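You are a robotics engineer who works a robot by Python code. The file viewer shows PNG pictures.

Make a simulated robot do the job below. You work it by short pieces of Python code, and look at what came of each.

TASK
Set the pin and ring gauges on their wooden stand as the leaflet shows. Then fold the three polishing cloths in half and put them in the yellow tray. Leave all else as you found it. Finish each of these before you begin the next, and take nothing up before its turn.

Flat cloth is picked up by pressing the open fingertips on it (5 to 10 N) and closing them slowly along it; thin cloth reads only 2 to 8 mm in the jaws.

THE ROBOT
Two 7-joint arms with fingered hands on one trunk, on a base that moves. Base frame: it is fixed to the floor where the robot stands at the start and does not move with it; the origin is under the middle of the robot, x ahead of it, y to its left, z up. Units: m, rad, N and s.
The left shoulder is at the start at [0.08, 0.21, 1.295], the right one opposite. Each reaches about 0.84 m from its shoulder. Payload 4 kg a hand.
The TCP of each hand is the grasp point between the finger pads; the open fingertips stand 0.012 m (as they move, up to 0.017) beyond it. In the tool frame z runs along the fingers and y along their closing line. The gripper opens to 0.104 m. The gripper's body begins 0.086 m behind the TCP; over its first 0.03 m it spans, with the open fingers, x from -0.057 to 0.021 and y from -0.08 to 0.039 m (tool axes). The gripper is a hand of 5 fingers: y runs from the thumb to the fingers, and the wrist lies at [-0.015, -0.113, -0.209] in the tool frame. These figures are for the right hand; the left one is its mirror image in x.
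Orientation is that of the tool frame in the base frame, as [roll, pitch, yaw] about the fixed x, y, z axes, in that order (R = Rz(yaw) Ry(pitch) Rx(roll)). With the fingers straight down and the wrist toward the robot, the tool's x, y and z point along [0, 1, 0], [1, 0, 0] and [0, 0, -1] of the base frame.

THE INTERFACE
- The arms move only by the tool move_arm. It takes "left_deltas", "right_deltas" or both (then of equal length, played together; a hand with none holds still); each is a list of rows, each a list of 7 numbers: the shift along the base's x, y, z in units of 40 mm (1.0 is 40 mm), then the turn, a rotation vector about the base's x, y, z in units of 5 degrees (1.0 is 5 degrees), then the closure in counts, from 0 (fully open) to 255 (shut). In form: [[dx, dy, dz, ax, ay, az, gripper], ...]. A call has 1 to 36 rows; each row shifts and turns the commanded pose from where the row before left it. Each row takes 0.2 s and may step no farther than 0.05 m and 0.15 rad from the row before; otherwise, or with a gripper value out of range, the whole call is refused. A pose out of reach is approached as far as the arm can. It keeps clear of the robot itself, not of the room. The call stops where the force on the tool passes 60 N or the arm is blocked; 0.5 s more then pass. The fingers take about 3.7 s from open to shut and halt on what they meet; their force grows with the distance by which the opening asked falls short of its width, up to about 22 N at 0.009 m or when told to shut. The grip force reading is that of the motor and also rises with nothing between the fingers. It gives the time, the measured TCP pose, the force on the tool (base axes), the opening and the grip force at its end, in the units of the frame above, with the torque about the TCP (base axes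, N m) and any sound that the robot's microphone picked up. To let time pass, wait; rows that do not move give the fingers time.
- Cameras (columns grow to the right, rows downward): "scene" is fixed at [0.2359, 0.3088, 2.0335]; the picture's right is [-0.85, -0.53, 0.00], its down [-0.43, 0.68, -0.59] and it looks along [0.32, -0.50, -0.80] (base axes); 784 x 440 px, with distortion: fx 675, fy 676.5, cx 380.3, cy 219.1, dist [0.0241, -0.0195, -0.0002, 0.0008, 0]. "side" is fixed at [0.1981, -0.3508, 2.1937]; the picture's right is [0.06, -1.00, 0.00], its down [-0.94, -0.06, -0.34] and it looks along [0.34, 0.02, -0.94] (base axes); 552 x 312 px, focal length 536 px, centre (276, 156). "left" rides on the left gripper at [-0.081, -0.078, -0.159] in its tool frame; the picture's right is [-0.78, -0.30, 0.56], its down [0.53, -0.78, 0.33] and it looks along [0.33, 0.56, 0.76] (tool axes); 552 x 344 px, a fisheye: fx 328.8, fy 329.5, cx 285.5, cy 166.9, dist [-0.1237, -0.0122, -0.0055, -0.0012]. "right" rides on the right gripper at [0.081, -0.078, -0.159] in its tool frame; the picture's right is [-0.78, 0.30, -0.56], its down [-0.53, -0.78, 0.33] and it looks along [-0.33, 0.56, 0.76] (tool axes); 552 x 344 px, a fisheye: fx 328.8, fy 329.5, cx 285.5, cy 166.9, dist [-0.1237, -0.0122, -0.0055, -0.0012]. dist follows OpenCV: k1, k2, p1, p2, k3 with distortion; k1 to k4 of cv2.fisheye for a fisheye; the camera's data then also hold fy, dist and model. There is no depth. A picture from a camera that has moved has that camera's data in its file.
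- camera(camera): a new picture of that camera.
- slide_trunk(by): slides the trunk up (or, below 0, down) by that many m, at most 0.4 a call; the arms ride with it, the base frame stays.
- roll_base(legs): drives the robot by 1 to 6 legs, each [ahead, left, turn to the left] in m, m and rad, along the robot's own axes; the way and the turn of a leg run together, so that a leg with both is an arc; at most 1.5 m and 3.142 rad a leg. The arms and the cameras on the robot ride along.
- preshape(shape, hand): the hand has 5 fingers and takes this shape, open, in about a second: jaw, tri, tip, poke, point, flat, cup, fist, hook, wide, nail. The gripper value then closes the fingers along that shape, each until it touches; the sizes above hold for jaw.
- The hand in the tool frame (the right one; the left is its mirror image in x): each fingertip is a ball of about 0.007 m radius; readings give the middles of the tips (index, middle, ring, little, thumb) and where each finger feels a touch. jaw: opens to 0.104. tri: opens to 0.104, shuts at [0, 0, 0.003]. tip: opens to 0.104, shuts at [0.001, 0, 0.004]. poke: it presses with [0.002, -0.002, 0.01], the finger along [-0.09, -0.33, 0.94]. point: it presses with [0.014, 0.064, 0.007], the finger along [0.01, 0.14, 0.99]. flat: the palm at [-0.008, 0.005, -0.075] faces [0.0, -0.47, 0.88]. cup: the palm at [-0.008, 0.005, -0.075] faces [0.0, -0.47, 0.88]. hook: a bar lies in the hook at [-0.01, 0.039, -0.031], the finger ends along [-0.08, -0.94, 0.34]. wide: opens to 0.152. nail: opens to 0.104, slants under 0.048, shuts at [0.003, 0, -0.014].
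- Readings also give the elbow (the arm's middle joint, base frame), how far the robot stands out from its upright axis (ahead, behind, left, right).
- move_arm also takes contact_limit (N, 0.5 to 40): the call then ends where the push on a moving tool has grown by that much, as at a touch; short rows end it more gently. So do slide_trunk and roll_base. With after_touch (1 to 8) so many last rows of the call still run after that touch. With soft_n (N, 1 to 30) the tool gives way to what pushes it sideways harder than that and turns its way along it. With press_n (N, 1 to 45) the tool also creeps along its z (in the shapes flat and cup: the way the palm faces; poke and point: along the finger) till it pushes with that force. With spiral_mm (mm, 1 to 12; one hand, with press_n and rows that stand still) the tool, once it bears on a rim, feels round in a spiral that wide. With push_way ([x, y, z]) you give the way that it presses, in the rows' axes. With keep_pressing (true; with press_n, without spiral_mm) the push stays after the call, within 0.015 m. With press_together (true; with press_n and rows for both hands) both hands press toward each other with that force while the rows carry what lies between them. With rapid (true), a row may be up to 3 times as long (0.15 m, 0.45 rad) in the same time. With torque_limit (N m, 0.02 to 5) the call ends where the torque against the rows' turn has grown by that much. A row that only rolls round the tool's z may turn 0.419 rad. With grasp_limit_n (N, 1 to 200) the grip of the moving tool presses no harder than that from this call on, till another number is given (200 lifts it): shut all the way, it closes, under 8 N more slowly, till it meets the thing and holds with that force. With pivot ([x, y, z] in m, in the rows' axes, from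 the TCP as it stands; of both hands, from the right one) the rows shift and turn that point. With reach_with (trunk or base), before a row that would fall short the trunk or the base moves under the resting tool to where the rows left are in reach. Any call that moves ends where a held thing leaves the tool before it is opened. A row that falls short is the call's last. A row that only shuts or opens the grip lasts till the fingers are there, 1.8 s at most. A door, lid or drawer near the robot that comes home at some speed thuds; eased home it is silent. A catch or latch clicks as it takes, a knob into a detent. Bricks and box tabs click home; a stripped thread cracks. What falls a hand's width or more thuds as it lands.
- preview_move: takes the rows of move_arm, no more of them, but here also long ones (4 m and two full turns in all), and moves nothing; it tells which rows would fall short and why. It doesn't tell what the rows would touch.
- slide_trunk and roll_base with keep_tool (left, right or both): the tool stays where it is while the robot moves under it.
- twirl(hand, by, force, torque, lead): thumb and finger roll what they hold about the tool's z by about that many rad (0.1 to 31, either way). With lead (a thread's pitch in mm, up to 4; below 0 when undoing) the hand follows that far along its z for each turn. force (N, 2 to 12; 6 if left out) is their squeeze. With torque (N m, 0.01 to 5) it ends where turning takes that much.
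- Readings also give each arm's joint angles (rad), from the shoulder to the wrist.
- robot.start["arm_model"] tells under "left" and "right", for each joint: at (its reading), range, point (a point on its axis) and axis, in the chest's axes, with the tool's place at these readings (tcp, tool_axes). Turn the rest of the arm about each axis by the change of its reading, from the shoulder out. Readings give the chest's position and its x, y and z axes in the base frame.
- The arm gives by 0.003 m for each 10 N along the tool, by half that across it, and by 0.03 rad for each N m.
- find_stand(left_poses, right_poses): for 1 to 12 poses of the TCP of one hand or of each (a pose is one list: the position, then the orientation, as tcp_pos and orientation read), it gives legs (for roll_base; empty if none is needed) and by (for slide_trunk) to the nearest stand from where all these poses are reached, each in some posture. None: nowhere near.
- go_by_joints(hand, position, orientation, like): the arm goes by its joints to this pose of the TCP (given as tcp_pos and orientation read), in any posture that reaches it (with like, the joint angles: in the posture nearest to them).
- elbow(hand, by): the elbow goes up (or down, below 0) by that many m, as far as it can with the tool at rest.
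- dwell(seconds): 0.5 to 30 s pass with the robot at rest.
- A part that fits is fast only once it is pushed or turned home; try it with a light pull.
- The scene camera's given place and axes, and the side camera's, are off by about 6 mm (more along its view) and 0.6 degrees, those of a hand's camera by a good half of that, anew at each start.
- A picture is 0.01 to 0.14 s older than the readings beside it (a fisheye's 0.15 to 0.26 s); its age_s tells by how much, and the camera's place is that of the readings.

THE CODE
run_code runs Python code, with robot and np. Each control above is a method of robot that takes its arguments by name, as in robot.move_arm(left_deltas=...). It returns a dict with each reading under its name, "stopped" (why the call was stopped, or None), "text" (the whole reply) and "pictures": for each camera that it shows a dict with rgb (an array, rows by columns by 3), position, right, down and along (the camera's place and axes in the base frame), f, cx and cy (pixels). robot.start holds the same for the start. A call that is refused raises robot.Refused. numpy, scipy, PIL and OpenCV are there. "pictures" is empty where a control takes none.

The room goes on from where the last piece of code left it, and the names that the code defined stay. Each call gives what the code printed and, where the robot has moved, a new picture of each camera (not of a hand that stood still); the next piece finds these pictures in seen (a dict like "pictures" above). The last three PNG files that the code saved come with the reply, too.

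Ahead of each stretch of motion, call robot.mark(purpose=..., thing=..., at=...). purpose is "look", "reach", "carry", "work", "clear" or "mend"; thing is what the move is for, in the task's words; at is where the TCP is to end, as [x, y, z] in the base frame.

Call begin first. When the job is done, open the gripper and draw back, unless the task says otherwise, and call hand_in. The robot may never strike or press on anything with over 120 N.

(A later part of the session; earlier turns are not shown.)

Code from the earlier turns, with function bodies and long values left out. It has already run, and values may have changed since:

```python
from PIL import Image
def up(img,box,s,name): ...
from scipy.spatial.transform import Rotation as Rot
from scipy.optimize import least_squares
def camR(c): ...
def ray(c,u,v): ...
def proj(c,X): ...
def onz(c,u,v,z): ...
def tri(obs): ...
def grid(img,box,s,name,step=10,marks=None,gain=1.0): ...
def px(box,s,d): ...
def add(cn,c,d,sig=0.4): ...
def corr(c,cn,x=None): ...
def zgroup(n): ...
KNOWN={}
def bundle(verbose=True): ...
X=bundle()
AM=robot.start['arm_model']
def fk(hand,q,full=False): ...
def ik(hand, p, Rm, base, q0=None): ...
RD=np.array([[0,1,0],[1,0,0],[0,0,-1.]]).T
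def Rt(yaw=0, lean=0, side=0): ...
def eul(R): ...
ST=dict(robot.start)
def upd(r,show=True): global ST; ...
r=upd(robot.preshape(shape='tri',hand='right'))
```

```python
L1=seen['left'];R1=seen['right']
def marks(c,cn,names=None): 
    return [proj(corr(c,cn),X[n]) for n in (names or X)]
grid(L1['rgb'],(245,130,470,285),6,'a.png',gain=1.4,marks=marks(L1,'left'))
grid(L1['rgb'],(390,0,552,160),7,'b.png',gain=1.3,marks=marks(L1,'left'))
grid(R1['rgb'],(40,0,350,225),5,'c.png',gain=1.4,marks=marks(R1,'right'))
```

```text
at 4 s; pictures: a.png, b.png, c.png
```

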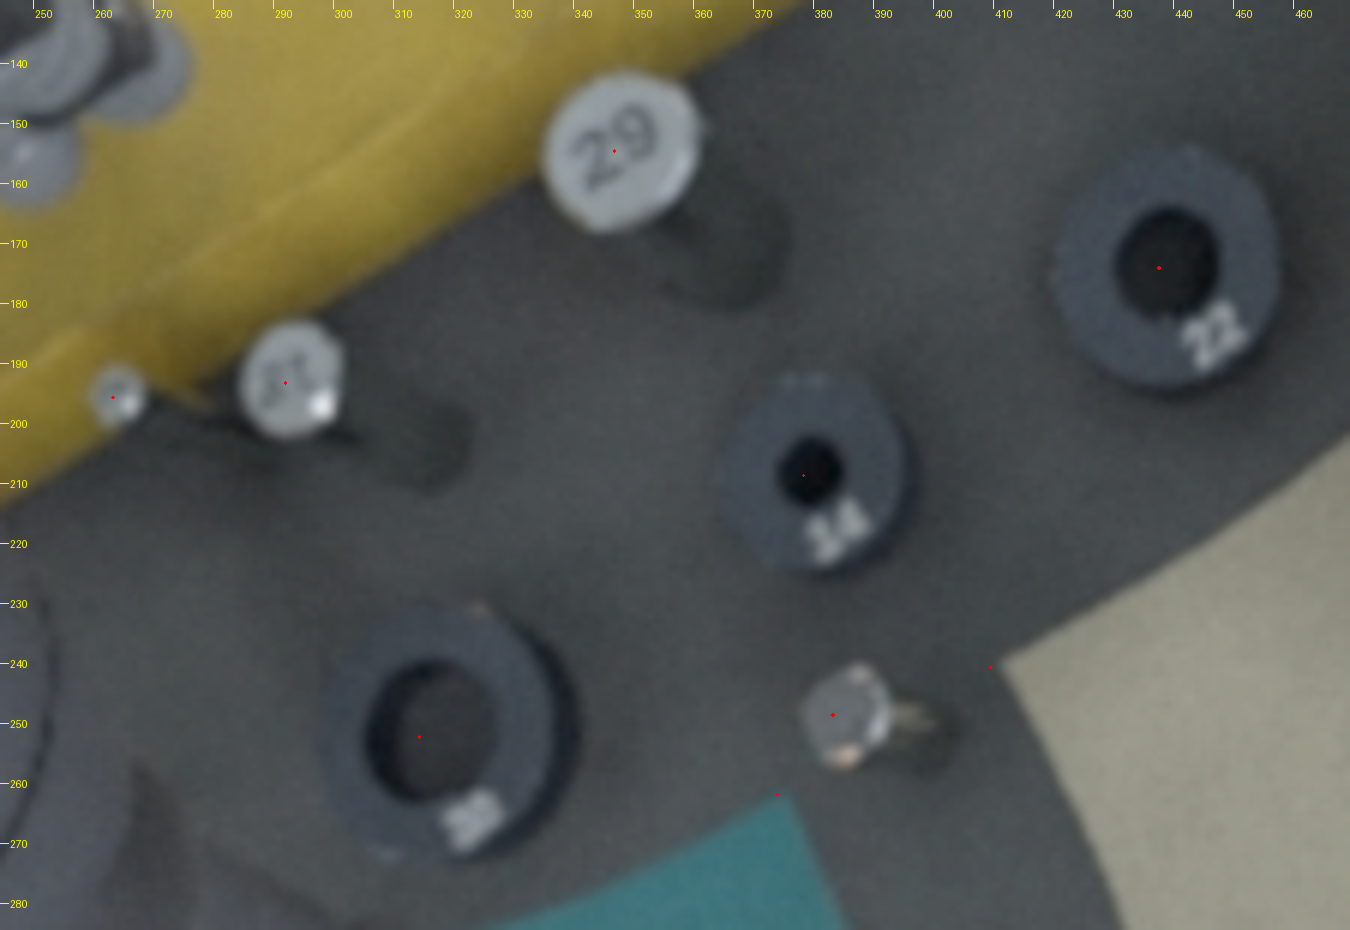

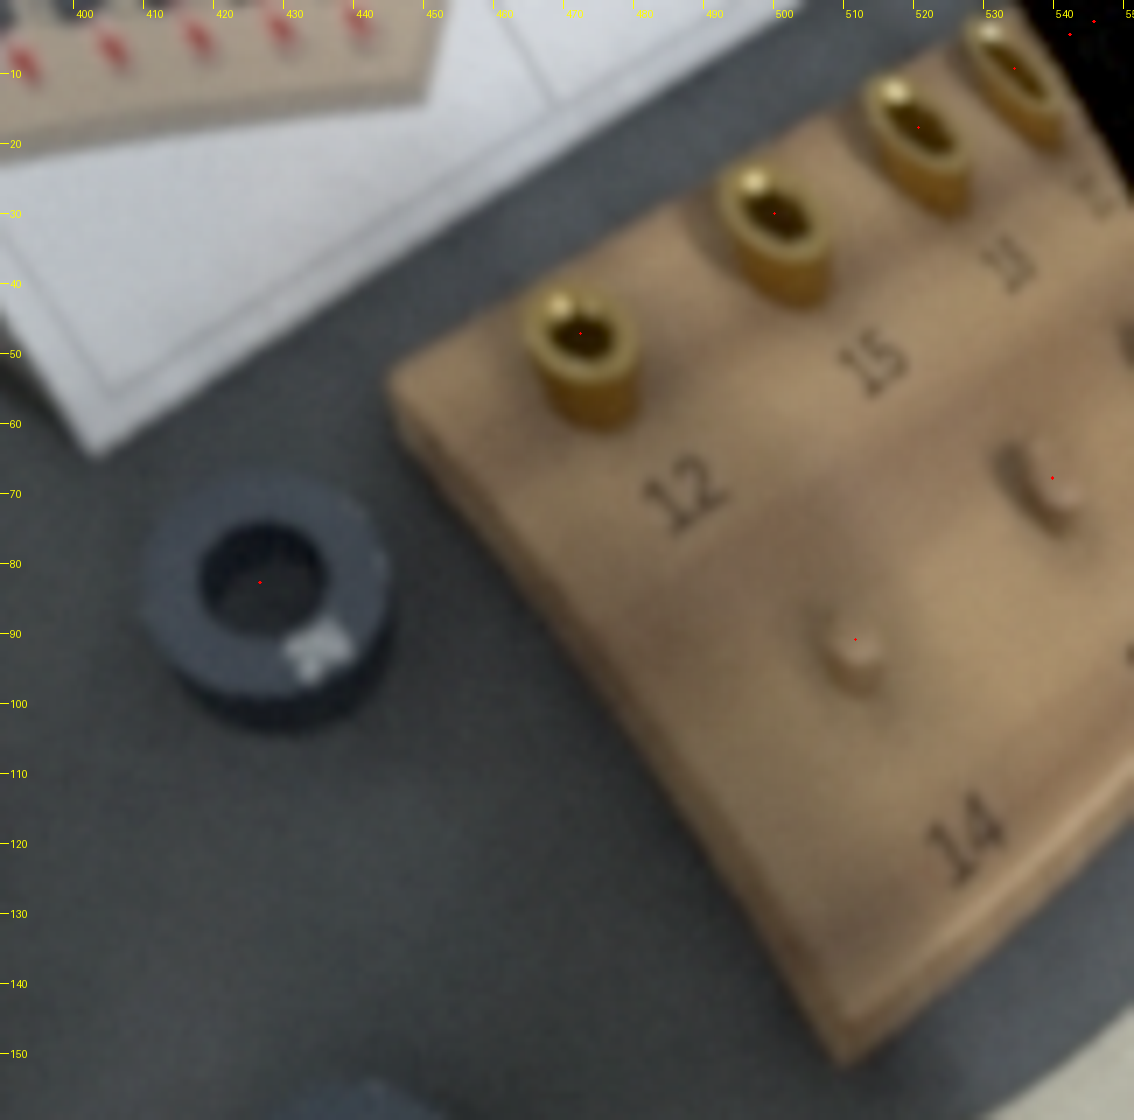

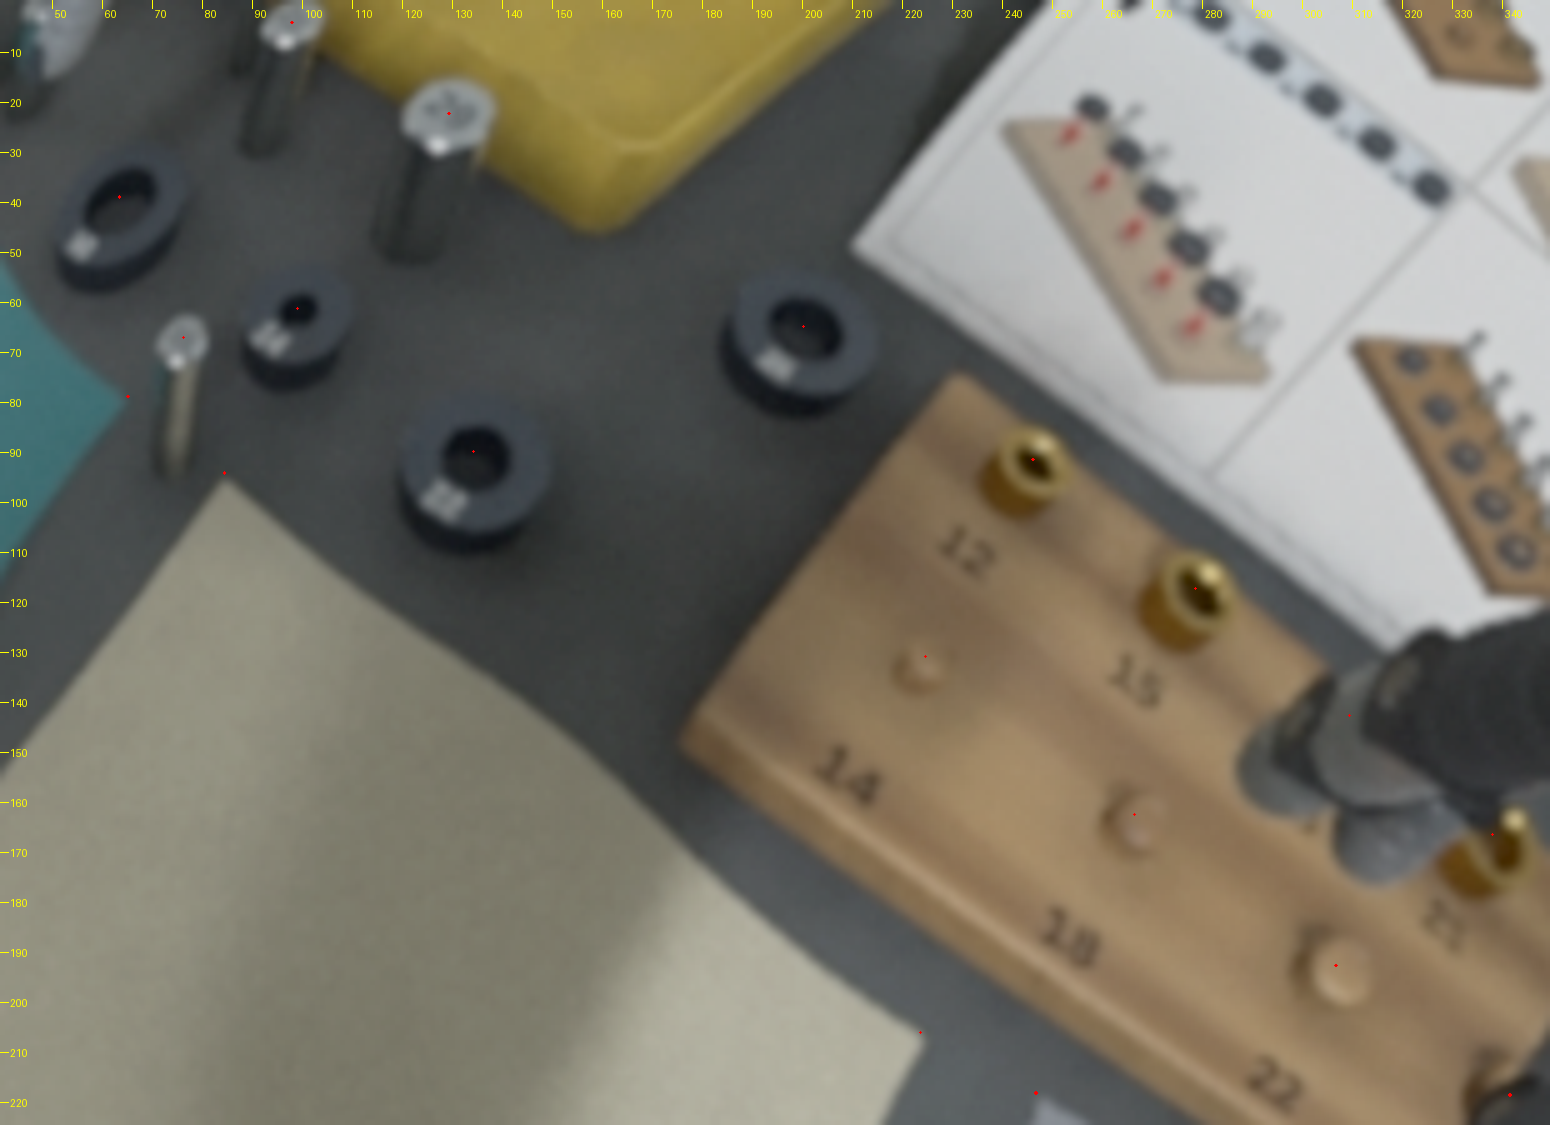

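```python
add('left',L1,px((245,130),6,dict(p29=(623,151),p21=(292,379),p12=(118,396),p15=(845,716),r22=(1168,263),r14=(811,471),r30=(432,731),cFL=(1000,662),tFR=(787,792))),0.4)
add('left',L1,px((390,0),7,dict(r26=(264,579),b12=(581,334),b15=(774,214),b18=(917,128),b21=(1012,69))),0.5)
add('right',R1,px((40,0),5,dict(p29=(449,114),p15=(182,340),r30=(120,201),r14=(298,310),r22=(477,458),r26=(806,329),b12=(1036,463),b15=(1201,592),cFL=(226,478),tFR=(127,402),cFR=(927,1041),yFL=(1037,1098))),0.5)
add('right',R1,px((40,0),5,dict(g14=(926,661),g18=(1141,820),g22=(1343,973))),0.9)
X=bundle()
```

```text
scene [ 0.1 -3.2  2.4] [0.08 0.09 0.23]
side [-0.4  1.4 -5.4] [-0.2   0.24 -0.04]
left [1.3 2.7 2.1] [-0.36  0.4   0.44]
right [ 1.2 -2.2  0.1] [0.26 0.33 0.25]
b12 [ 0.8795 -0.4009  0.88  ] [2.4 2.1 2.8] [0.4, 0.2, 0.3, 0.1]
b15 [ 0.8757 -0.4625  0.88  ] [2.4 2.1 2.9] [0.1, 0.2, 0.3, 0.3]
b18 [ 0.8713 -0.5236  0.88  ] [2.4 2.3 2.9] [0.1, 0.1, 0.2]
b21 [ 0.8675 -0.5855  0.8799] [2.4 2.3 2.9] [0.0, 0.2, 0.2]
b25 [ 0.8636 -0.6477  0.8799] [2.5 2.4 2.9] [0.1, 0.1]
b29 [ 0.8596 -0.7098  0.8799] [2.5 2.5 2.9] [0.2, 0.1]
cFL [ 0.7454 -0.2039  0.844 ] [2.2 2.1 2.5] [0.5, 0.1, 0.2, 0.2, 0.0, 0.2]
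cFR [ 0.726  -0.454   0.8441] [2.2 2.1 2.5] [0.3, 0.4, 0.2]
cNL [ 0.4927 -0.1829  0.8441] [2.2 2.1 2.5] [0.2, 0.5, 0.4, 0.5]
cNR [ 0.474  -0.4317  0.844 ] [2.3 2.3 2.5] [0.1, 0.1]
g14 [ 0.8035 -0.4029  0.8758] [2.4 2.1 2.9] [0.4, 0.3, 0.5]
g18 [ 0.7996 -0.4741  0.8756] [2.4 2.2 3. ] [0.3, 0.3, 0.3]
g22 [ 0.7951 -0.5474  0.8757] [2.4 2.3 3. ] [0.1, 0.1, 0.6]
g26 [ 0.791  -0.6192  0.8757] [2.4 2.4 3. ] [0.0, 0.0]
g30 [ 0.7863 -0.6917  0.8758] [2.4 2.5 3. ] [0.2, 0.2]
p12 [ 0.8654 -0.083   0.8979] [2.2 2.2 2.5] [0.1, 0.1, 0.1]
p15 [ 0.7399 -0.1849  0.8979] [2.2 2.  2.5] [0.1, 0.4, 0.1, 0.3, 0.2]
p18 [0.8419 0.0371 0.8977] [2.4 2.3 2.6] [0.1, 0.4, 0.7]
p21 [ 0.8467 -0.1191  0.8978] [2.2 2.2 2.5] [0.3, 0.1, 0.2]
p25 [ 0.8045 -0.0019  0.8978] [2.3 2.2 2.6] [0.1, 0.1, 0.2]
p29 [ 0.848  -0.1938  0.8978] [2.2 2.1 2.5] [0.1, 0.2, 0.5, 0.2, 0.2]
r14 [ 0.7924 -0.1903  0.859 ] [2.3 2.1 2.8] [0.1, 0.1, 0.1, 0.1]
r18 [0.7898 0.0654 0.86  ] [2.5 2.3 3. ] [0.1, 0.2, 0.4]
r22 [ 0.7876 -0.267   0.8584] [2.2 2.1 2.8] [0.1, 0.1, 0.8, 0.1, 0.2]
r26 [ 0.8909 -0.321   0.8585] [2.4 2.1 3.1] [0.2, 0.1, 0.5, 0.1, 0.0]
r30 [ 0.7865 -0.1019  0.8589] [2.3 2.2 2.6] [0.1, 0.3, 0.4, 0.1, 0.1]
tFL [0.7496 0.092  0.8441] [2.5 2.3 2.5] [0.0, 0.4, 0.4]
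tFR [ 0.7447 -0.1573  0.8441] [2.2 2.1 2.5] [0.2, 0.3, 0.5, 0.3, 0.0, 0.2]
tNL [0.4978 0.1006 0.8441] [2.3 2.4 2.5] [0.1, 0.2]
tNR [ 0.492  -0.1487  0.844 ] [2.2 2.1 2.5] [0.4, 0.3, 0.2, 0.4]
yFL [ 0.7283 -0.4889  0.844 ] [2.2 2.2 2.5] [0.2, 0.5, 0.3]
yFR [ 0.7196 -0.7389  0.8441] [2.4 2.6 2.5] [0.1, 0.1]
yNL [ 0.4768 -0.4774  0.8441] [2.3 2.3 2.5] [0.2, 0.2]
yNR [ 0.4677 -0.7269  0.8441] [2.4 2.6 2.5] [0.1, 0.1]
at 4 s; pictures: none, as the robot has not moved
```

```python
from scipy.spatial.transform import Slerp
GRIP={'left':0,'right':0}
def pose(h): return np.array(ST[h+'_tcp_pos'],float),Rot.from_euler('xyz',ST[h+'_orientation']).as_matrix()
def cnt(w): return float(np.clip(255*(1-w/0.104),0,255))
def dense(pts,blend):
    pts=[np.array(p,float) for p in pts]; out=[pts[0]]
    for i in range(1,len(pts)-1):
        a,b,c=pts[i-1:i+2]; la,lc=np.linalg.norm(b-a),np.linalg.norm(c-b)
        bl=blend[i-1] if np.ndim(blend) else blend
        da=min(bl,la*(0.5 if i>1 else 0.7)); dc=min(bl,lc*(0.5 if i<len(pts)-2 else 0.7))
        p0=b+(a-b)/max(la,1e-9)*da; p1=b+(c-b)/max(lc,1e-9)*dc
        for t in np.linspace(0,1,15): out.append((1-t)**2*p0+2*t*(1-t)*b+t*t*p1)
    out.append(pts[-1]); out=np.array(out)
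    s=np.r_[0,np.cumsum(np.linalg.norm(np.diff(out,axis=0),axis=1))]
    return out,s
def prof(n,ramp=3):
    v=np.minimum(np.minimum(np.arange(1,n+1),np.arange(n,0,-1))/(ramp+.5),1.0); return np.cumsum(v)/v.sum()
def need(h,pts,R1=None,step=0.04,blend=0.05,ramp=3):
    p0,R0_=pose(h); o,s=dense([p0]+list(pts),blend)
    ang=0 if R1 is None else np.linalg.norm(Rot.from_matrix(R1@R0_.T).as_rotvec())
    n=1
    while np.diff(np.r_[0,prof(n,ramp)]).max()*max(s[-1]/step,ang/0.11)>1: n+=1
    return n
def plan(h,pts,R1=None,g=None,step=0.04,blend=0.05,n=None,rspan=(0,1),gspan=(0,0.01),ramp=3):
    p0,R0_=pose(h); o,s=dense([p0]+list(pts),blend)
    n=n or need(h,pts,R1,step,blend,ramp)
    u=prof(n,ramp); Pp=np.c_[[np.interp(u*s[-1],s,o[:,k]) for k in range(3)]].T
    rv=np.zeros(3) if R1 is None else Rot.from_matrix(R1@R0_.T).as_rotvec()
    ur=np.clip((u-rspan[0])/(rspan[1]-rspan[0]),0,1)
    g0=GRIP[h]; g1=g0 if g is None else g
    ug=np.clip((np.arange(1,n+1)/n-gspan[0])/(gspan[1]-gspan[0]),0,1)
    dp=np.diff(np.r_[[p0],Pp],axis=0)/0.04; dr=np.outer(np.diff(np.r_[0,ur]),rv)/np.radians(5)
    return np.c_[dp,dr,np.round(g0+(g1-g0)*ug)].tolist()
def mv(left=None,right=None,show=None,**kw):
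    a={}
    if left is not None: a['left_deltas']=left
    if right is not None: a['right_deltas']=right
    r=robot.move_arm(**a,**kw)
    if left is not None: GRIP['left']=left[-1][6]
    if right is not None: GRIP['right']=right[-1][6]
    return upd(r,show if show is not None else (True if len(a)==2 else list(a)[0][:-7]))
def still(h,n=1,g=None): return [[0,0,0,0,0,0,GRIP[h] if g is None else g] for _ in range(n)]
def ball_outline(c,cn,C,rad):
    cc=corr(c,cn); d=C-cc['position']; d/=np.linalg.norm(d); a=np.cross(d,[0,0,1.]); a/=np.linalg.norm(a); b=np.cross(d,a)
    t=np.linspace(0,2*np.pi,24,endpoint=False)
    return proj(cc,C+rad*(np.outer(np.cos(t),a)+np.outer(np.sin(t),b)))
def tips(h):
    p,R=pose(h); return p+np.array(ST[h+'_fingertips'])@R.T
def circ(C,rad,n=24):
    t=np.linspace(0,2*np.pi,n,endpoint=False); return np.array(C)+rad*np.c_[np.cos(t),np.sin(t),0*t]
tgt=X['p12']+[-0.002,0,0.04]
rp=[[0.80,-0.16,1.03],tgt+[0,0,0.05],tgt]; lp=[[0.62,0.27,1.06]]
n=max(need('right',rp,Rt(10)),need('left',lp,Rt(20)))
rr=plan('right',rp,Rt(10),g=cnt(0.024),n=n); ll=plan('left',lp,Rt(20),n=n)
print(n,robot.preview_move(left_deltas=ll,right_deltas=rr)['text'])
robot.mark(purpose='reach',thing='pin gauge 12',at=list(tgt))
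r=mv(ll,rr)
print(tgt,ST['right_fingertips'],ST['right_joint angles'],ST['chest position'])
```

```text
15 every row is in reach
left fingertips at the last pose, as now bent (base frame): [[0.676, 0.285, 1.057], [0.671, 0.301, 1.056], [0.666, 0.318, 1.06], [0.658, 0.331, 1.079], [0.564, 0.251, 1.058]]
right fingertips at the last pose, as now bent (base frame): [[0.918, -0.065, 0.935], [0.922, -0.081, 0.934], [0.859, -0.109, 0.988], [0.86, -0.12, 0.993], [0.805, -0.093, 0.936]]
stopped: None | t 7.8
left [0.6202 0.2708 1.0603] [-3.14   0.002  1.916] F [0.4, -0.9, 0.0] T [0.27, 0.13, -0.11] w 0.1037 gf 0.0
right [ 0.8634 -0.0827  0.9379] [-3.138  0.002  1.744] F [0.4, -0.2, 1.0] T [0.05, 0.17, 0.13] w 0.0238 gf 0.0
   left joints allow a turn about the tool's z of : [3.491, -4.189]
   right joints allow a turn about the tool's z of : [1.047, -1.571]
[ 0.8634 -0.083   0.9379] [[0.0084, 0.0188, 0.0037], [-0.0095, 0.0182, 0.0033], [-0.0247, -0.0071, -0.0549], [-0.036, -0.0086, -0.0622], [0.0002, -0.0204, 0.0026]] [-0.438, 0.777, -0.349, 1.04, -0.101, -1.236, 0.59] [0.2842, -0.1813, 1.2947]
at 8 s; pictures: scene, right, left, side
```

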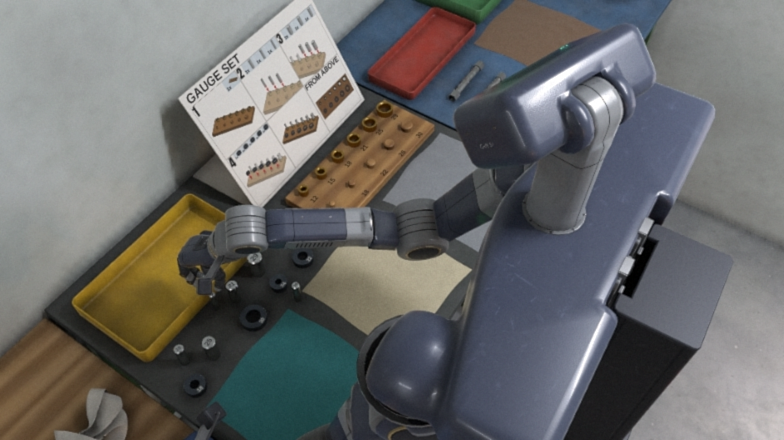

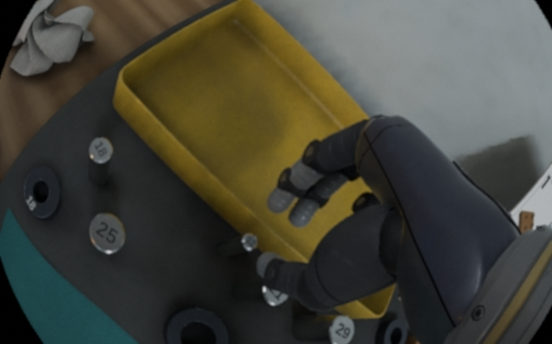

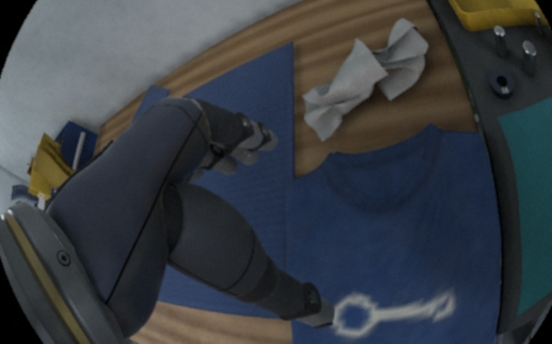

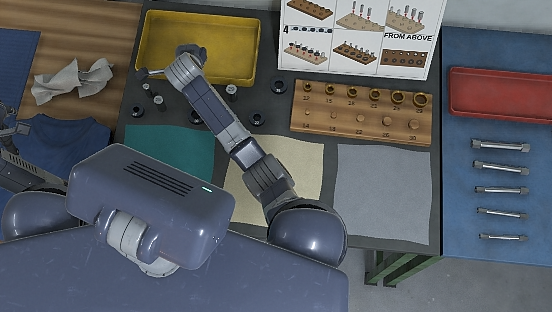

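```python
R2=seen['right'];L2=seen['left']
T=tips('right')
m=marks(R2,'right')+[ball_outline(R2,'right',T[i],0.007) for i in (0,1,4)]
grid(R2['rgb'],(220,170,370,344),8,'a.png',gain=1.5,marks=m)
grid(R2['rgb'],(0,120,240,344),6,'b.png',gain=1.5,marks=m)
grid(L2['rgb'],(440,0,552,160),6,'c.png',gain=1.5,marks=marks(L2,'left'))
```

```text
at 8 s; pictures: a.png, b.png, c.png
```

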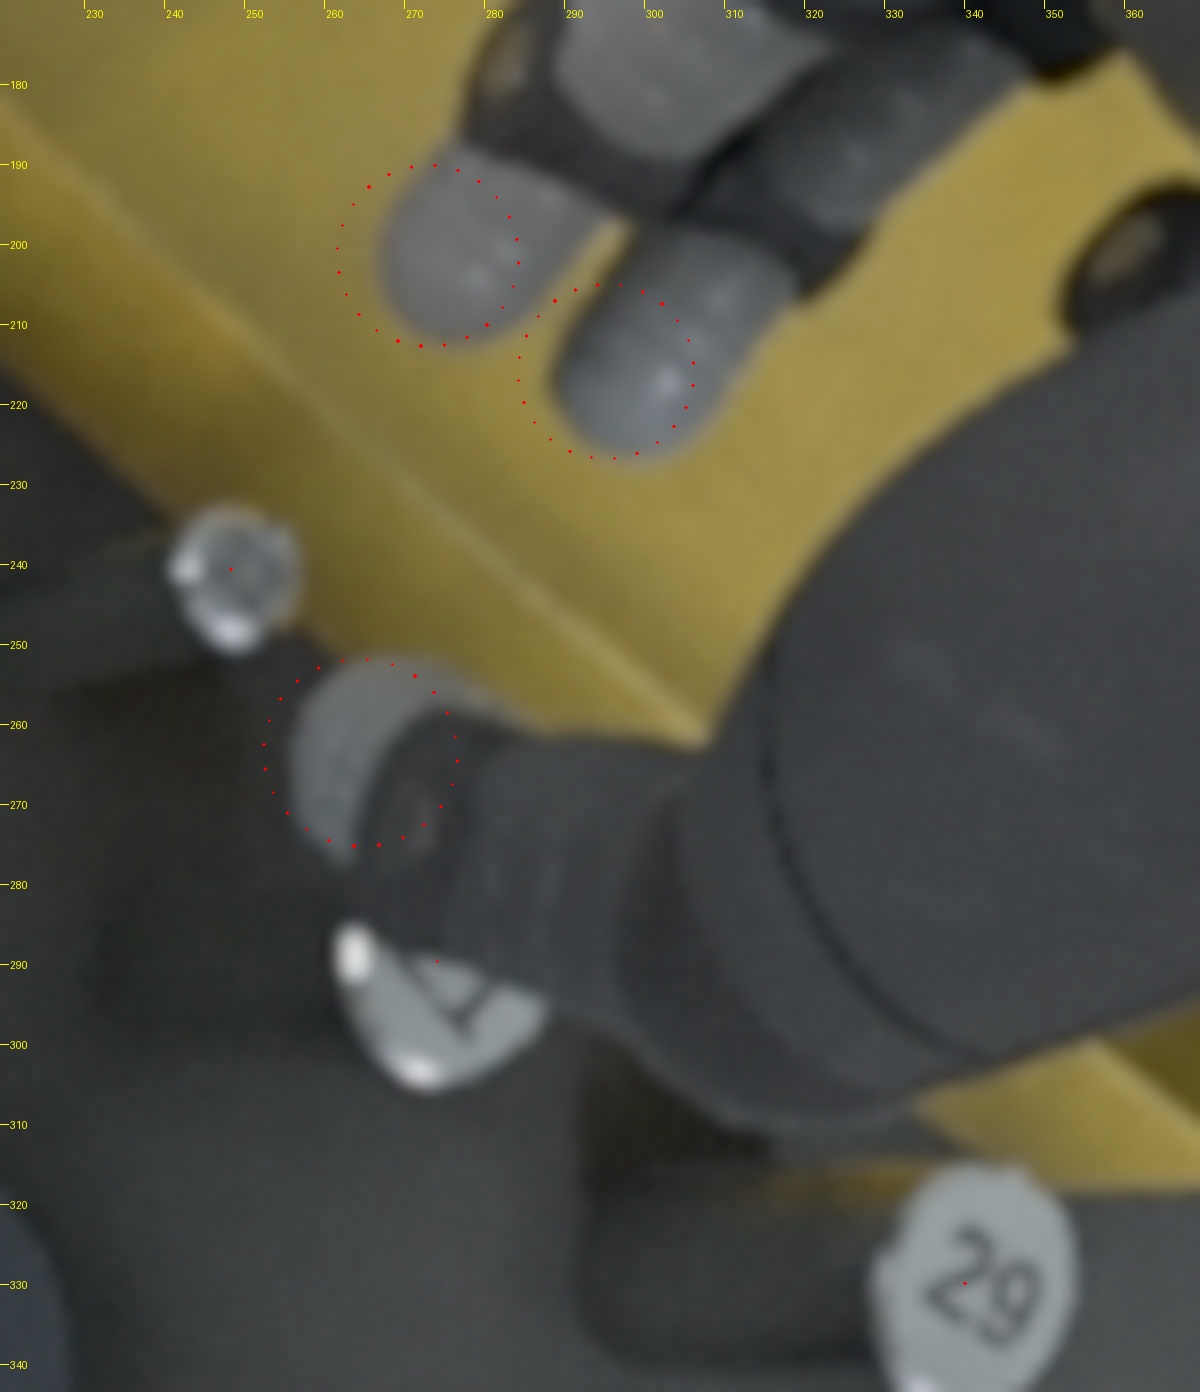

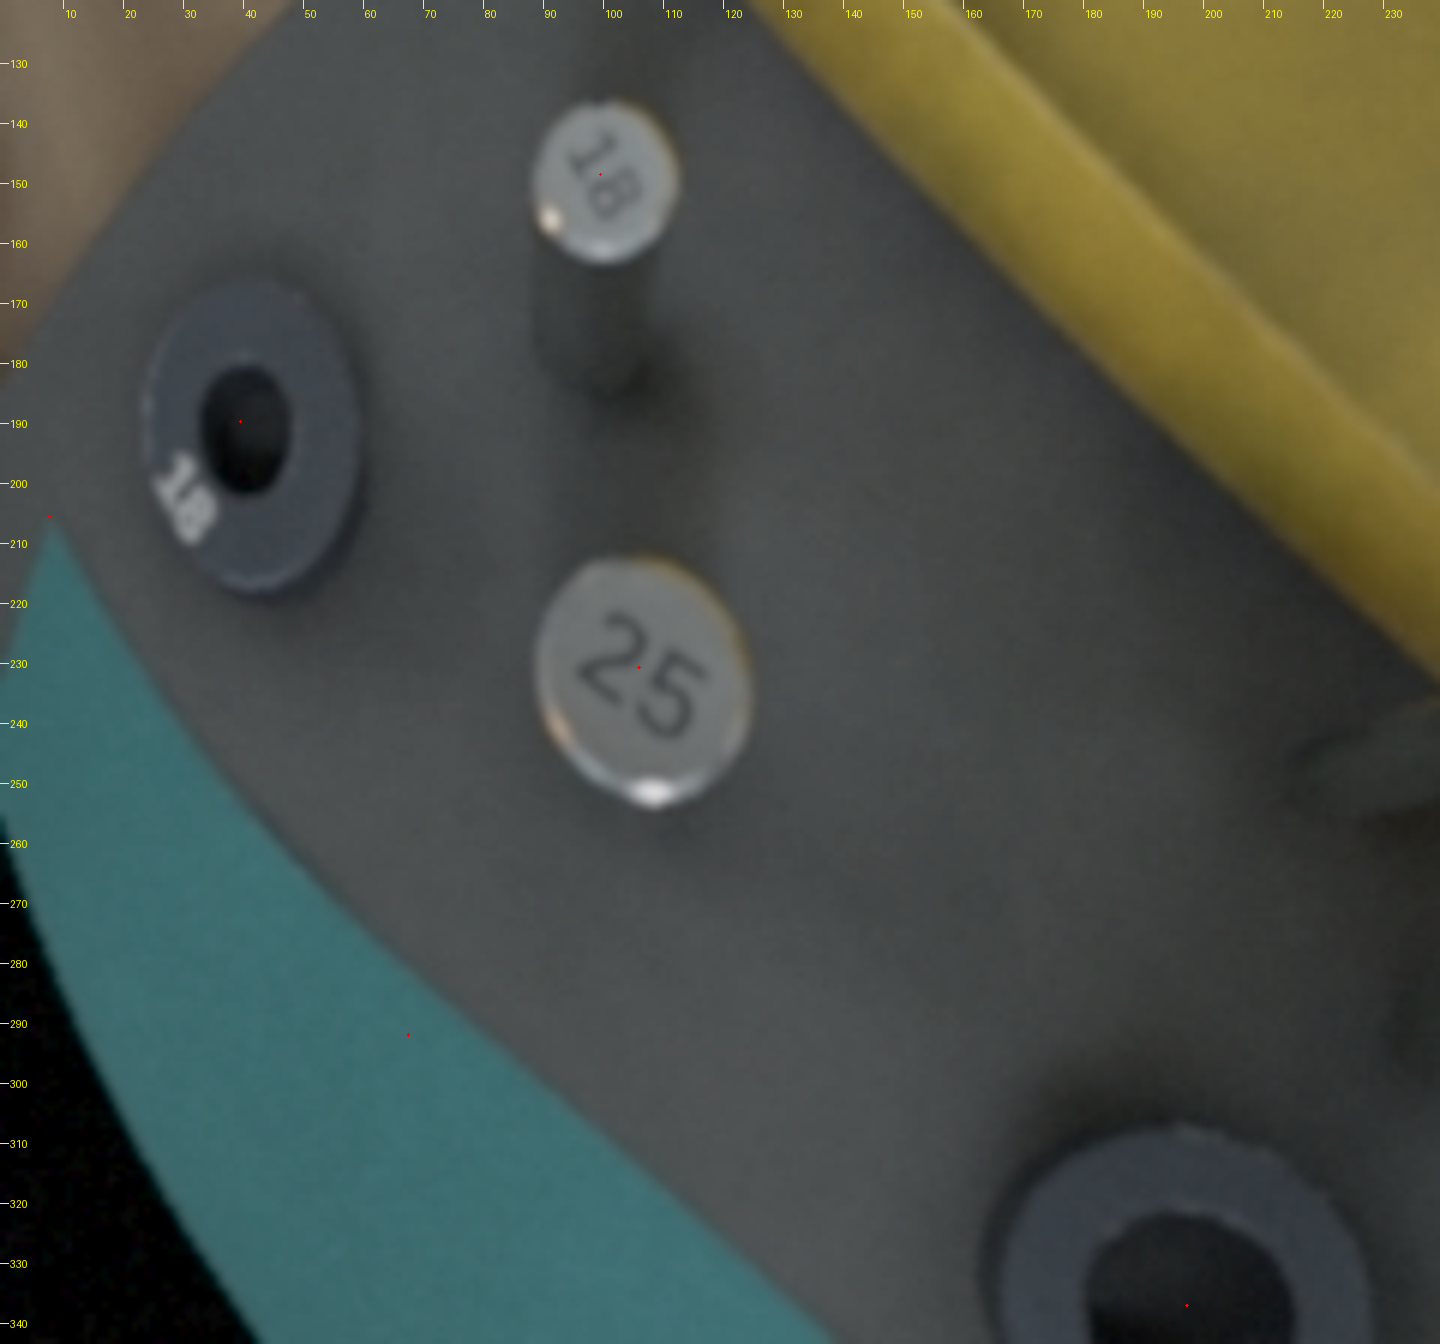

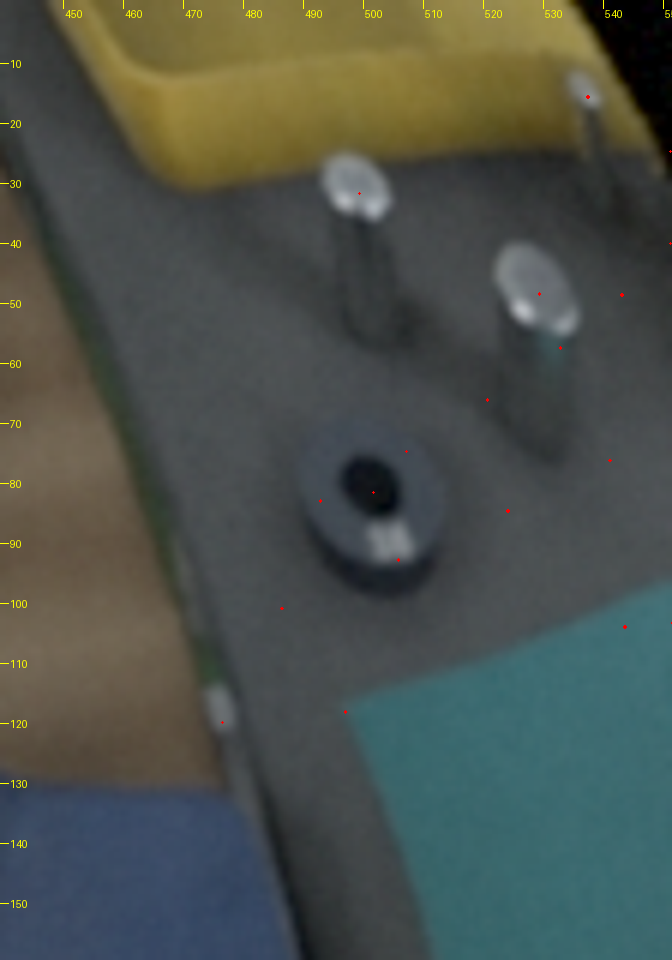

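```python
add('right',R2,px((220,170),8,dict(p12=(236,575),p29=(972,1287))),0.5)
add('right',R2,px((0,120),6,dict(p18=(606,181),p25=(643,678),r18=(247,430),tFL=(52,525))),0.5)
add('left',L2,px((440,0),6,dict(p18=(356,185),p25=(536,288),r18=(371,486),tFL=(345,704),p12=(585,90))),0.5)
add('right',R2,px((220,170),8,dict(f2i=(463,263),f2m=(632,379),f2t=(380,746))),0.8)
for n_,i in (('f2i',0),('f2m',1),('f2t',4)): KNOWN[n_]=(T[i],0.0003)
X=bundle()
```

```text
scene [ 0.5 -2.7  2.5] [0.03 0.09 0.29]
side [-1.1  1.8 -4. ] [-0.23  0.18  0.03]
left [1.  5.2 1.3] [-0.28  0.27  0.54]
right [-0.8 -3.4 -1.9] [0.1  0.35 0.26]
b12 [ 0.8771 -0.3989  0.8808] [1.3 1.  2. ] [0.4, 0.2, 0.3, 0.1]
b15 [ 0.8733 -0.4603  0.8808] [1.3 1.1 2. ] [0.2, 0.2, 0.4, 0.4]
b18 [ 0.8687 -0.5212  0.8808] [1.3 1.4 2. ] [0.2, 0.0, 0.2]
b21 [ 0.8648 -0.583   0.8807] [1.3 1.4 2. ] [0.1, 0.1, 0.3]
b25 [ 0.8609 -0.6451  0.8807] [1.5 1.6 2. ] [0.1, 0.1]
b29 [ 0.8568 -0.707   0.8807] [1.5 1.6 2. ] [0.2, 0.1]
cFL [ 0.7436 -0.2021  0.8448] [0.9 0.8 1.7] [0.4, 0.1, 0.2, 0.2, 0.1, 0.1]
cFR [ 0.7241 -0.4517  0.8449] [1.  1.  1.7] [0.2, 0.4, 0.2]
cNL [ 0.4909 -0.1808  0.8449] [1.  0.9 1.7] [0.4, 0.6, 0.7, 0.5]
cNR [ 0.4724 -0.4293  0.8449] [1.2 1.3 1.7] [0.1, 0.1]
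f2i [ 0.8805 -0.0713  0.9342] [0.3 0.3 0.3] [0.9]
f2m [ 0.8829 -0.089   0.9346] [0.3 0.3 0.3] [0.4]
f2t [ 0.8433 -0.0858  0.9353] [0.3 0.3 0.3] [1.1]
g14 [ 0.8013 -0.4007  0.8767] [1.3 1.1 2.2] [0.3, 0.3, 0.5]
g18 [ 0.7974 -0.4718  0.8766] [1.4 1.3 2.2] [0.3, 0.3, 0.3]
g22 [ 0.7927 -0.5449  0.8767] [1.4 1.4 2.2] [0.2, 0.0, 0.6]
g26 [ 0.7885 -0.6166  0.8767] [1.4 1.5 2.2] [0.0, 0.0]
g30 [ 0.7837 -0.6888  0.8768] [1.4 1.6 2.2] [0.2, 0.2]
p12 [ 0.8635 -0.0815  0.8988] [1.  0.7 1.6] [0.2, 0.2, 0.2, 0.2, 0.3]
p15 [ 0.7381 -0.1832  0.8989] [0.9 0.8 1.6] [0.0, 0.4, 0.4, 0.3, 0.5]
p18 [0.8403 0.0382 0.8988] [1.  0.7 1.7] [0.1, 0.3, 0.8, 0.1, 0.4]
p21 [ 0.8447 -0.1176  0.8989] [1.  0.8 1.7] [0.3, 0.0, 0.2]
p25 [ 0.8025 -0.0005  0.8989] [1.  0.7 1.6] [0.2, 0.1, 0.2, 0.2, 0.3]
p29 [ 0.8459 -0.1923  0.8988] [1.  0.8 1.6] [0.1, 0.2, 0.9, 0.2, 0.2, 0.2]
r14 [ 0.7905 -0.1887  0.8601] [1.1 0.8 2.1] [0.2, 0.1, 0.1, 0.1]
r18 [0.7883 0.0663 0.8606] [1.  0.7 1.9] [0.2, 0.2, 0.4, 0.3, 0.2]
r22 [ 0.7856 -0.2652  0.8593] [1.1 0.9 2.1] [0.1, 0.1, 0.8, 0.1, 0.2]
r26 [ 0.8887 -0.3192  0.8592] [1.4 1.  2.3] [0.2, 0.0, 0.5, 0.1, 0.1]
r30 [ 0.7848 -0.1003  0.8598] [1.  0.8 1.8] [0.1, 0.3, 0.3, 0.1, 0.0]
tFL [0.748  0.093  0.8451] [1.  0.8 1.7] [0.1, 0.3, 0.5, 0.3, 0.4]
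tFR [ 0.743  -0.1556  0.8449] [0.9 0.8 1.7] [0.2, 0.3, 0.3, 0.6, 0.1, 0.1]
tNL [0.4963 0.1022 0.8449] [1.1 1.1 1.7] [0.2, 0.3]
tNR [ 0.4903 -0.1466  0.8449] [1.  0.9 1.7] [0.3, 0.4, 0.5, 0.4]
yFL [ 0.7263 -0.4866  0.8449] [1.  1.1 1.7] [0.1, 0.5, 0.2]
yFR [ 0.7171 -0.7359  0.845 ] [1.4 1.6 1.7] [0.1, 0.1]
yNL [ 0.4751 -0.4749  0.8449] [1.2 1.3 1.7] [0.2, 0.2]
yNR [ 0.4658 -0.7238  0.8449] [1.3 1.6 1.7] [0.1, 0.1]
at 8 s; pictures: none, as the robot has not moved
```

```python
c=corr(R2,'right')
print('rim',onz(c,219.5+1,183,0.889),onz(c,307,262,0.889))
Rg=Rt(8)
tgt=np.r_[X['p12'][:2],0.890]-Rg@[-0.0004,0.0008,0]
robot.mark(purpose='reach',thing='pin gauge 12',at=list(tgt))
r=mv(right=plan('right',[tgt+[0,0,0.025],tgt],Rg,g=cnt(0.019),step=0.012,rspan=(0,.5),ramp=1),contact_limit=6)
print(tgt,ST['right_fingertips'])
R3=robot.camera(camera='right')['pictures']['right']
T=tips('right')
m=marks(R3,'right')+[ball_outline(R3,'right',T[i],0.007) for i in (0,1,4)]
grid(R3['rgb'],(220,160,370,310),8,'a.png',gain=1.5,marks=m)
```

```text
rim [ 0.8897 -0.0424  0.889 ] [ 0.8848 -0.1366  0.889 ]
stopped: None | t 10.1
right [ 0.8619 -0.0808  0.891 ] [ 3.136 -0.002  1.714] F [-0.3, 0.1, 3.3] T [0.01, 0.13, 0.02] w 0.0186 gf 0.1
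   right_touch : [None, [-0.0098, 0.0253, 0.006], None, None, None]
   right joints allow a turn about the tool's z of : [0.873, -1.571]
[ 0.8627 -0.0812  0.89  ] [[0.0081, 0.0156, 0.0034], [-0.0088, 0.0159, 0.0047], [-0.0247, -0.0071, -0.0549], [-0.036, -0.0086, -0.0622], [0.0001, -0.0169, 0.0031]]
at 10 s; pictures: scene, right, side, a.png
```

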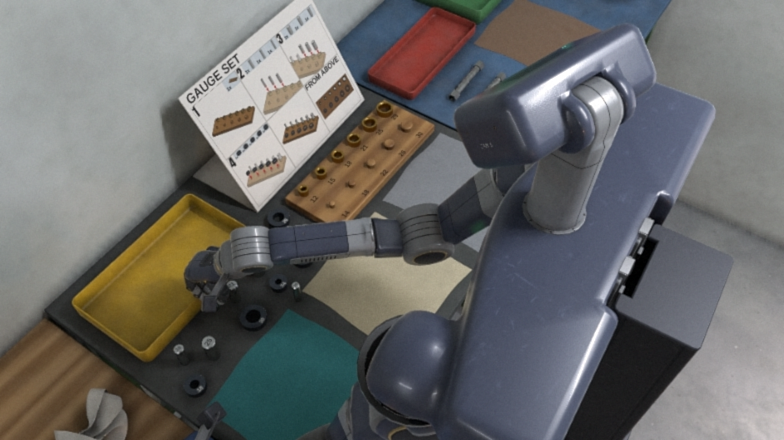

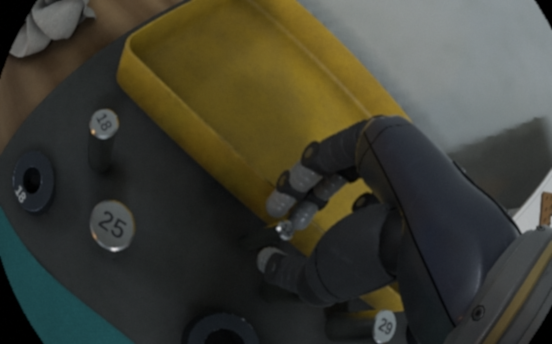

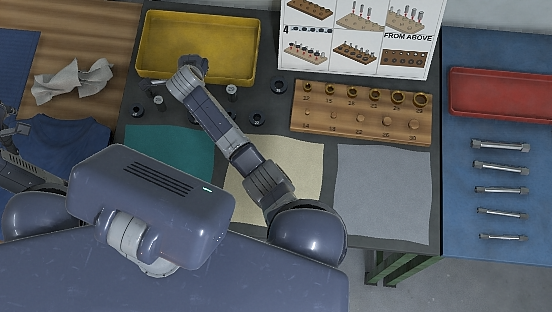

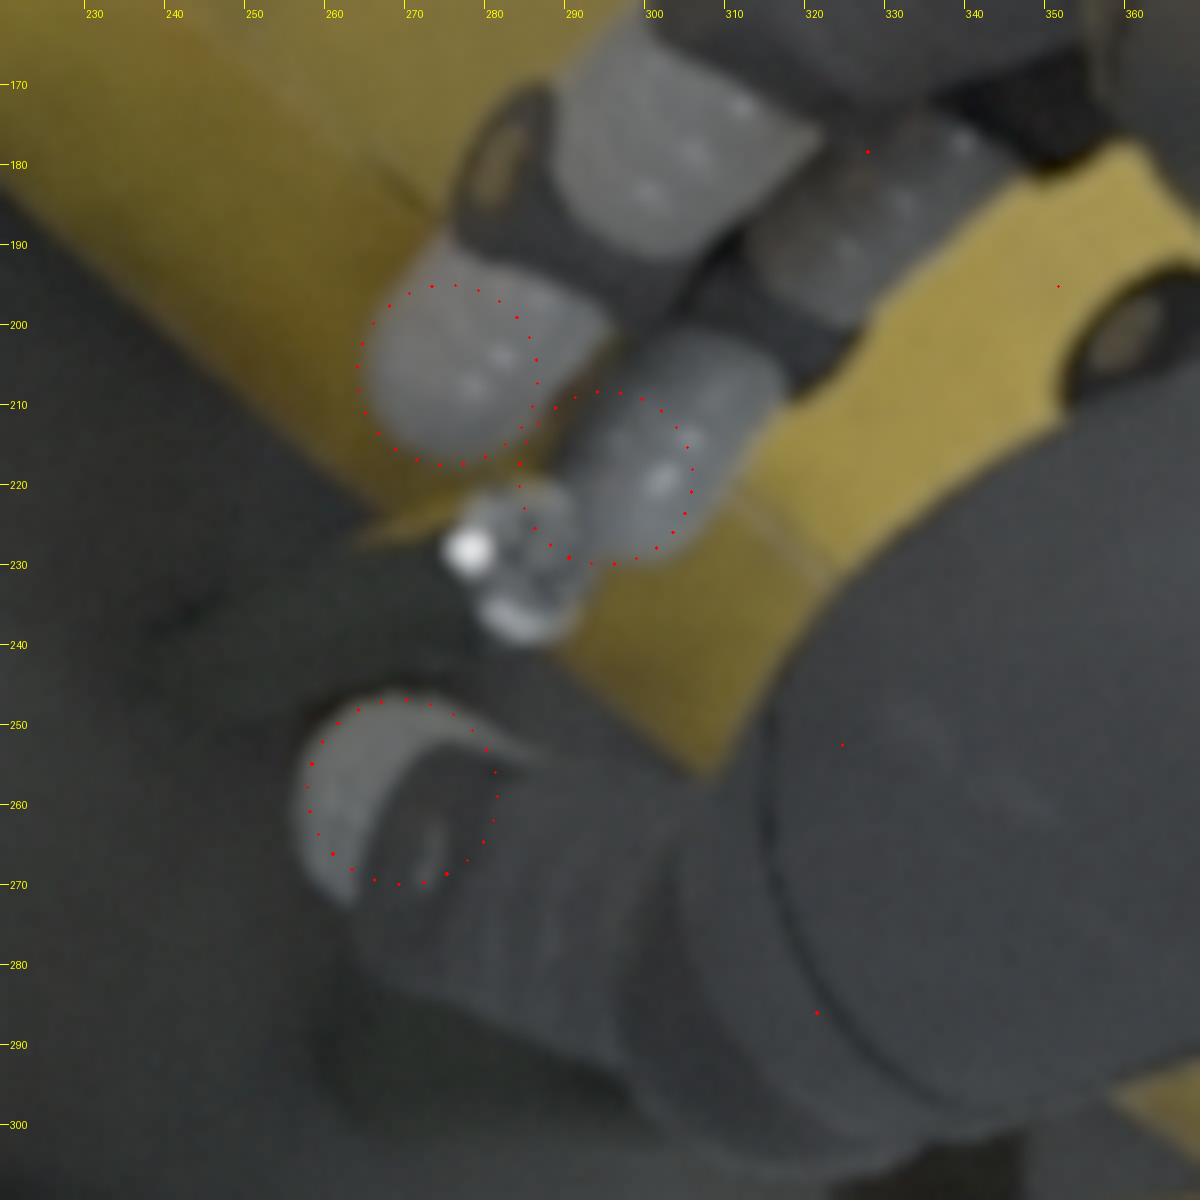

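```python
def grid(img,box,s,name,step=10,marks=None,gain=1.0,rad=1.6):
    from PIL import ImageDraw
    x0,y0,x1,y1=[int(v) for v in box]
    x0=max(x0,0);y0=max(y0,0);x1=min(x1,img.shape[1]);y1=min(y1,img.shape[0])
    a=img[y0:y1,x0:x1]
    if gain!=1.0: a=(255*(a/255.)**(1/gain)).astype(np.uint8)
    im=Image.fromarray(a).resize(((x1-x0)*s,(y1-y0)*s),Image.BICUBIC)
    d=ImageDraw.Draw(im)
    if step:
      for x in range((x0//step+1)*step,x1,step):
        X_=(x-x0+.5)*s; d.line([(X_,0),(X_,8)],fill=(255,255,0)); d.text((X_+2,8),str(x),fill=(255,255,0))
      for y in range((y0//step+1)*step,y1,step):
        Y=(y-y0+.5)*s; d.line([(0,Y),(8,Y)],fill=(255,255,0)); d.text((10,Y-5),str(y),fill=(255,255,0))
    if marks is not None:
        for m in marks:
            col=(255,0,0)
            if isinstance(m,tuple): m,col=m
            for u,v in np.atleast_2d(m):
                X_=round((u-x0+.5)*s);Y=round((v-y0+.5)*s); d.rectangle([X_-1,Y-1,X_+1,Y+1],fill=col)
    im.save(name)
def marks(c,cn,names=None):
    cc=corr(c,cn); out=[]
    for n in (names or X):
        if n[0]=='f': continue
        d=X[n]-cc['position']
        if d@cc['along']/np.linalg.norm(d)>0.35: out.append(proj(cc,X[n]))
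    return out
print(proj(corr(R3,'right'),X['p12']))
r=mv(right=still('right',1,cnt(0.012))+still('right',2,255),grasp_limit_n=12)
print(ST['right_fingertips'])
R4=robot.camera(camera='right')['pictures']['right']
pg,Rg=pose('right')
c=corr(R4,'right')
grid(R4['rgb'],(220,160,370,310),8,'a.png',gain=1.8,marks=[proj(c,circ(X['p12'],.006)),proj(c,circ(X['p12']-[0,0,.055],.006))])
```

```text
[[290.6326 229.2557]]
stopped: None | t 11.7
right [ 0.8622 -0.0813  0.8906] [ 3.136 -0.002  1.714] F [0.9, 0.2, 2.2] T [0.09, 0.25, 0.08] w 0.0088 gf 11.8
   left_mean force : [0.45, -0.92, -0.07]
   right_mean force : [0.7, 0.19, 2.23]
   right_touch : [[0.0051, 0.0075, 0.0031], [-0.0051, 0.007, 0.0039], None, None, [0.001, -0.0026, 0.0023]]
   right joints allow a turn about the tool's z of : [0.873, -1.571]
[[0.0085, 0.0115, 0.0042], [-0.0095, 0.0098, 0.0031], [-0.0251, -0.0071, -0.0631], [-0.0353, -0.0074, -0.0691], [0.0003, -0.0075, 0.0024]]
at 12 s; pictures: scene, right, side, a.png
```

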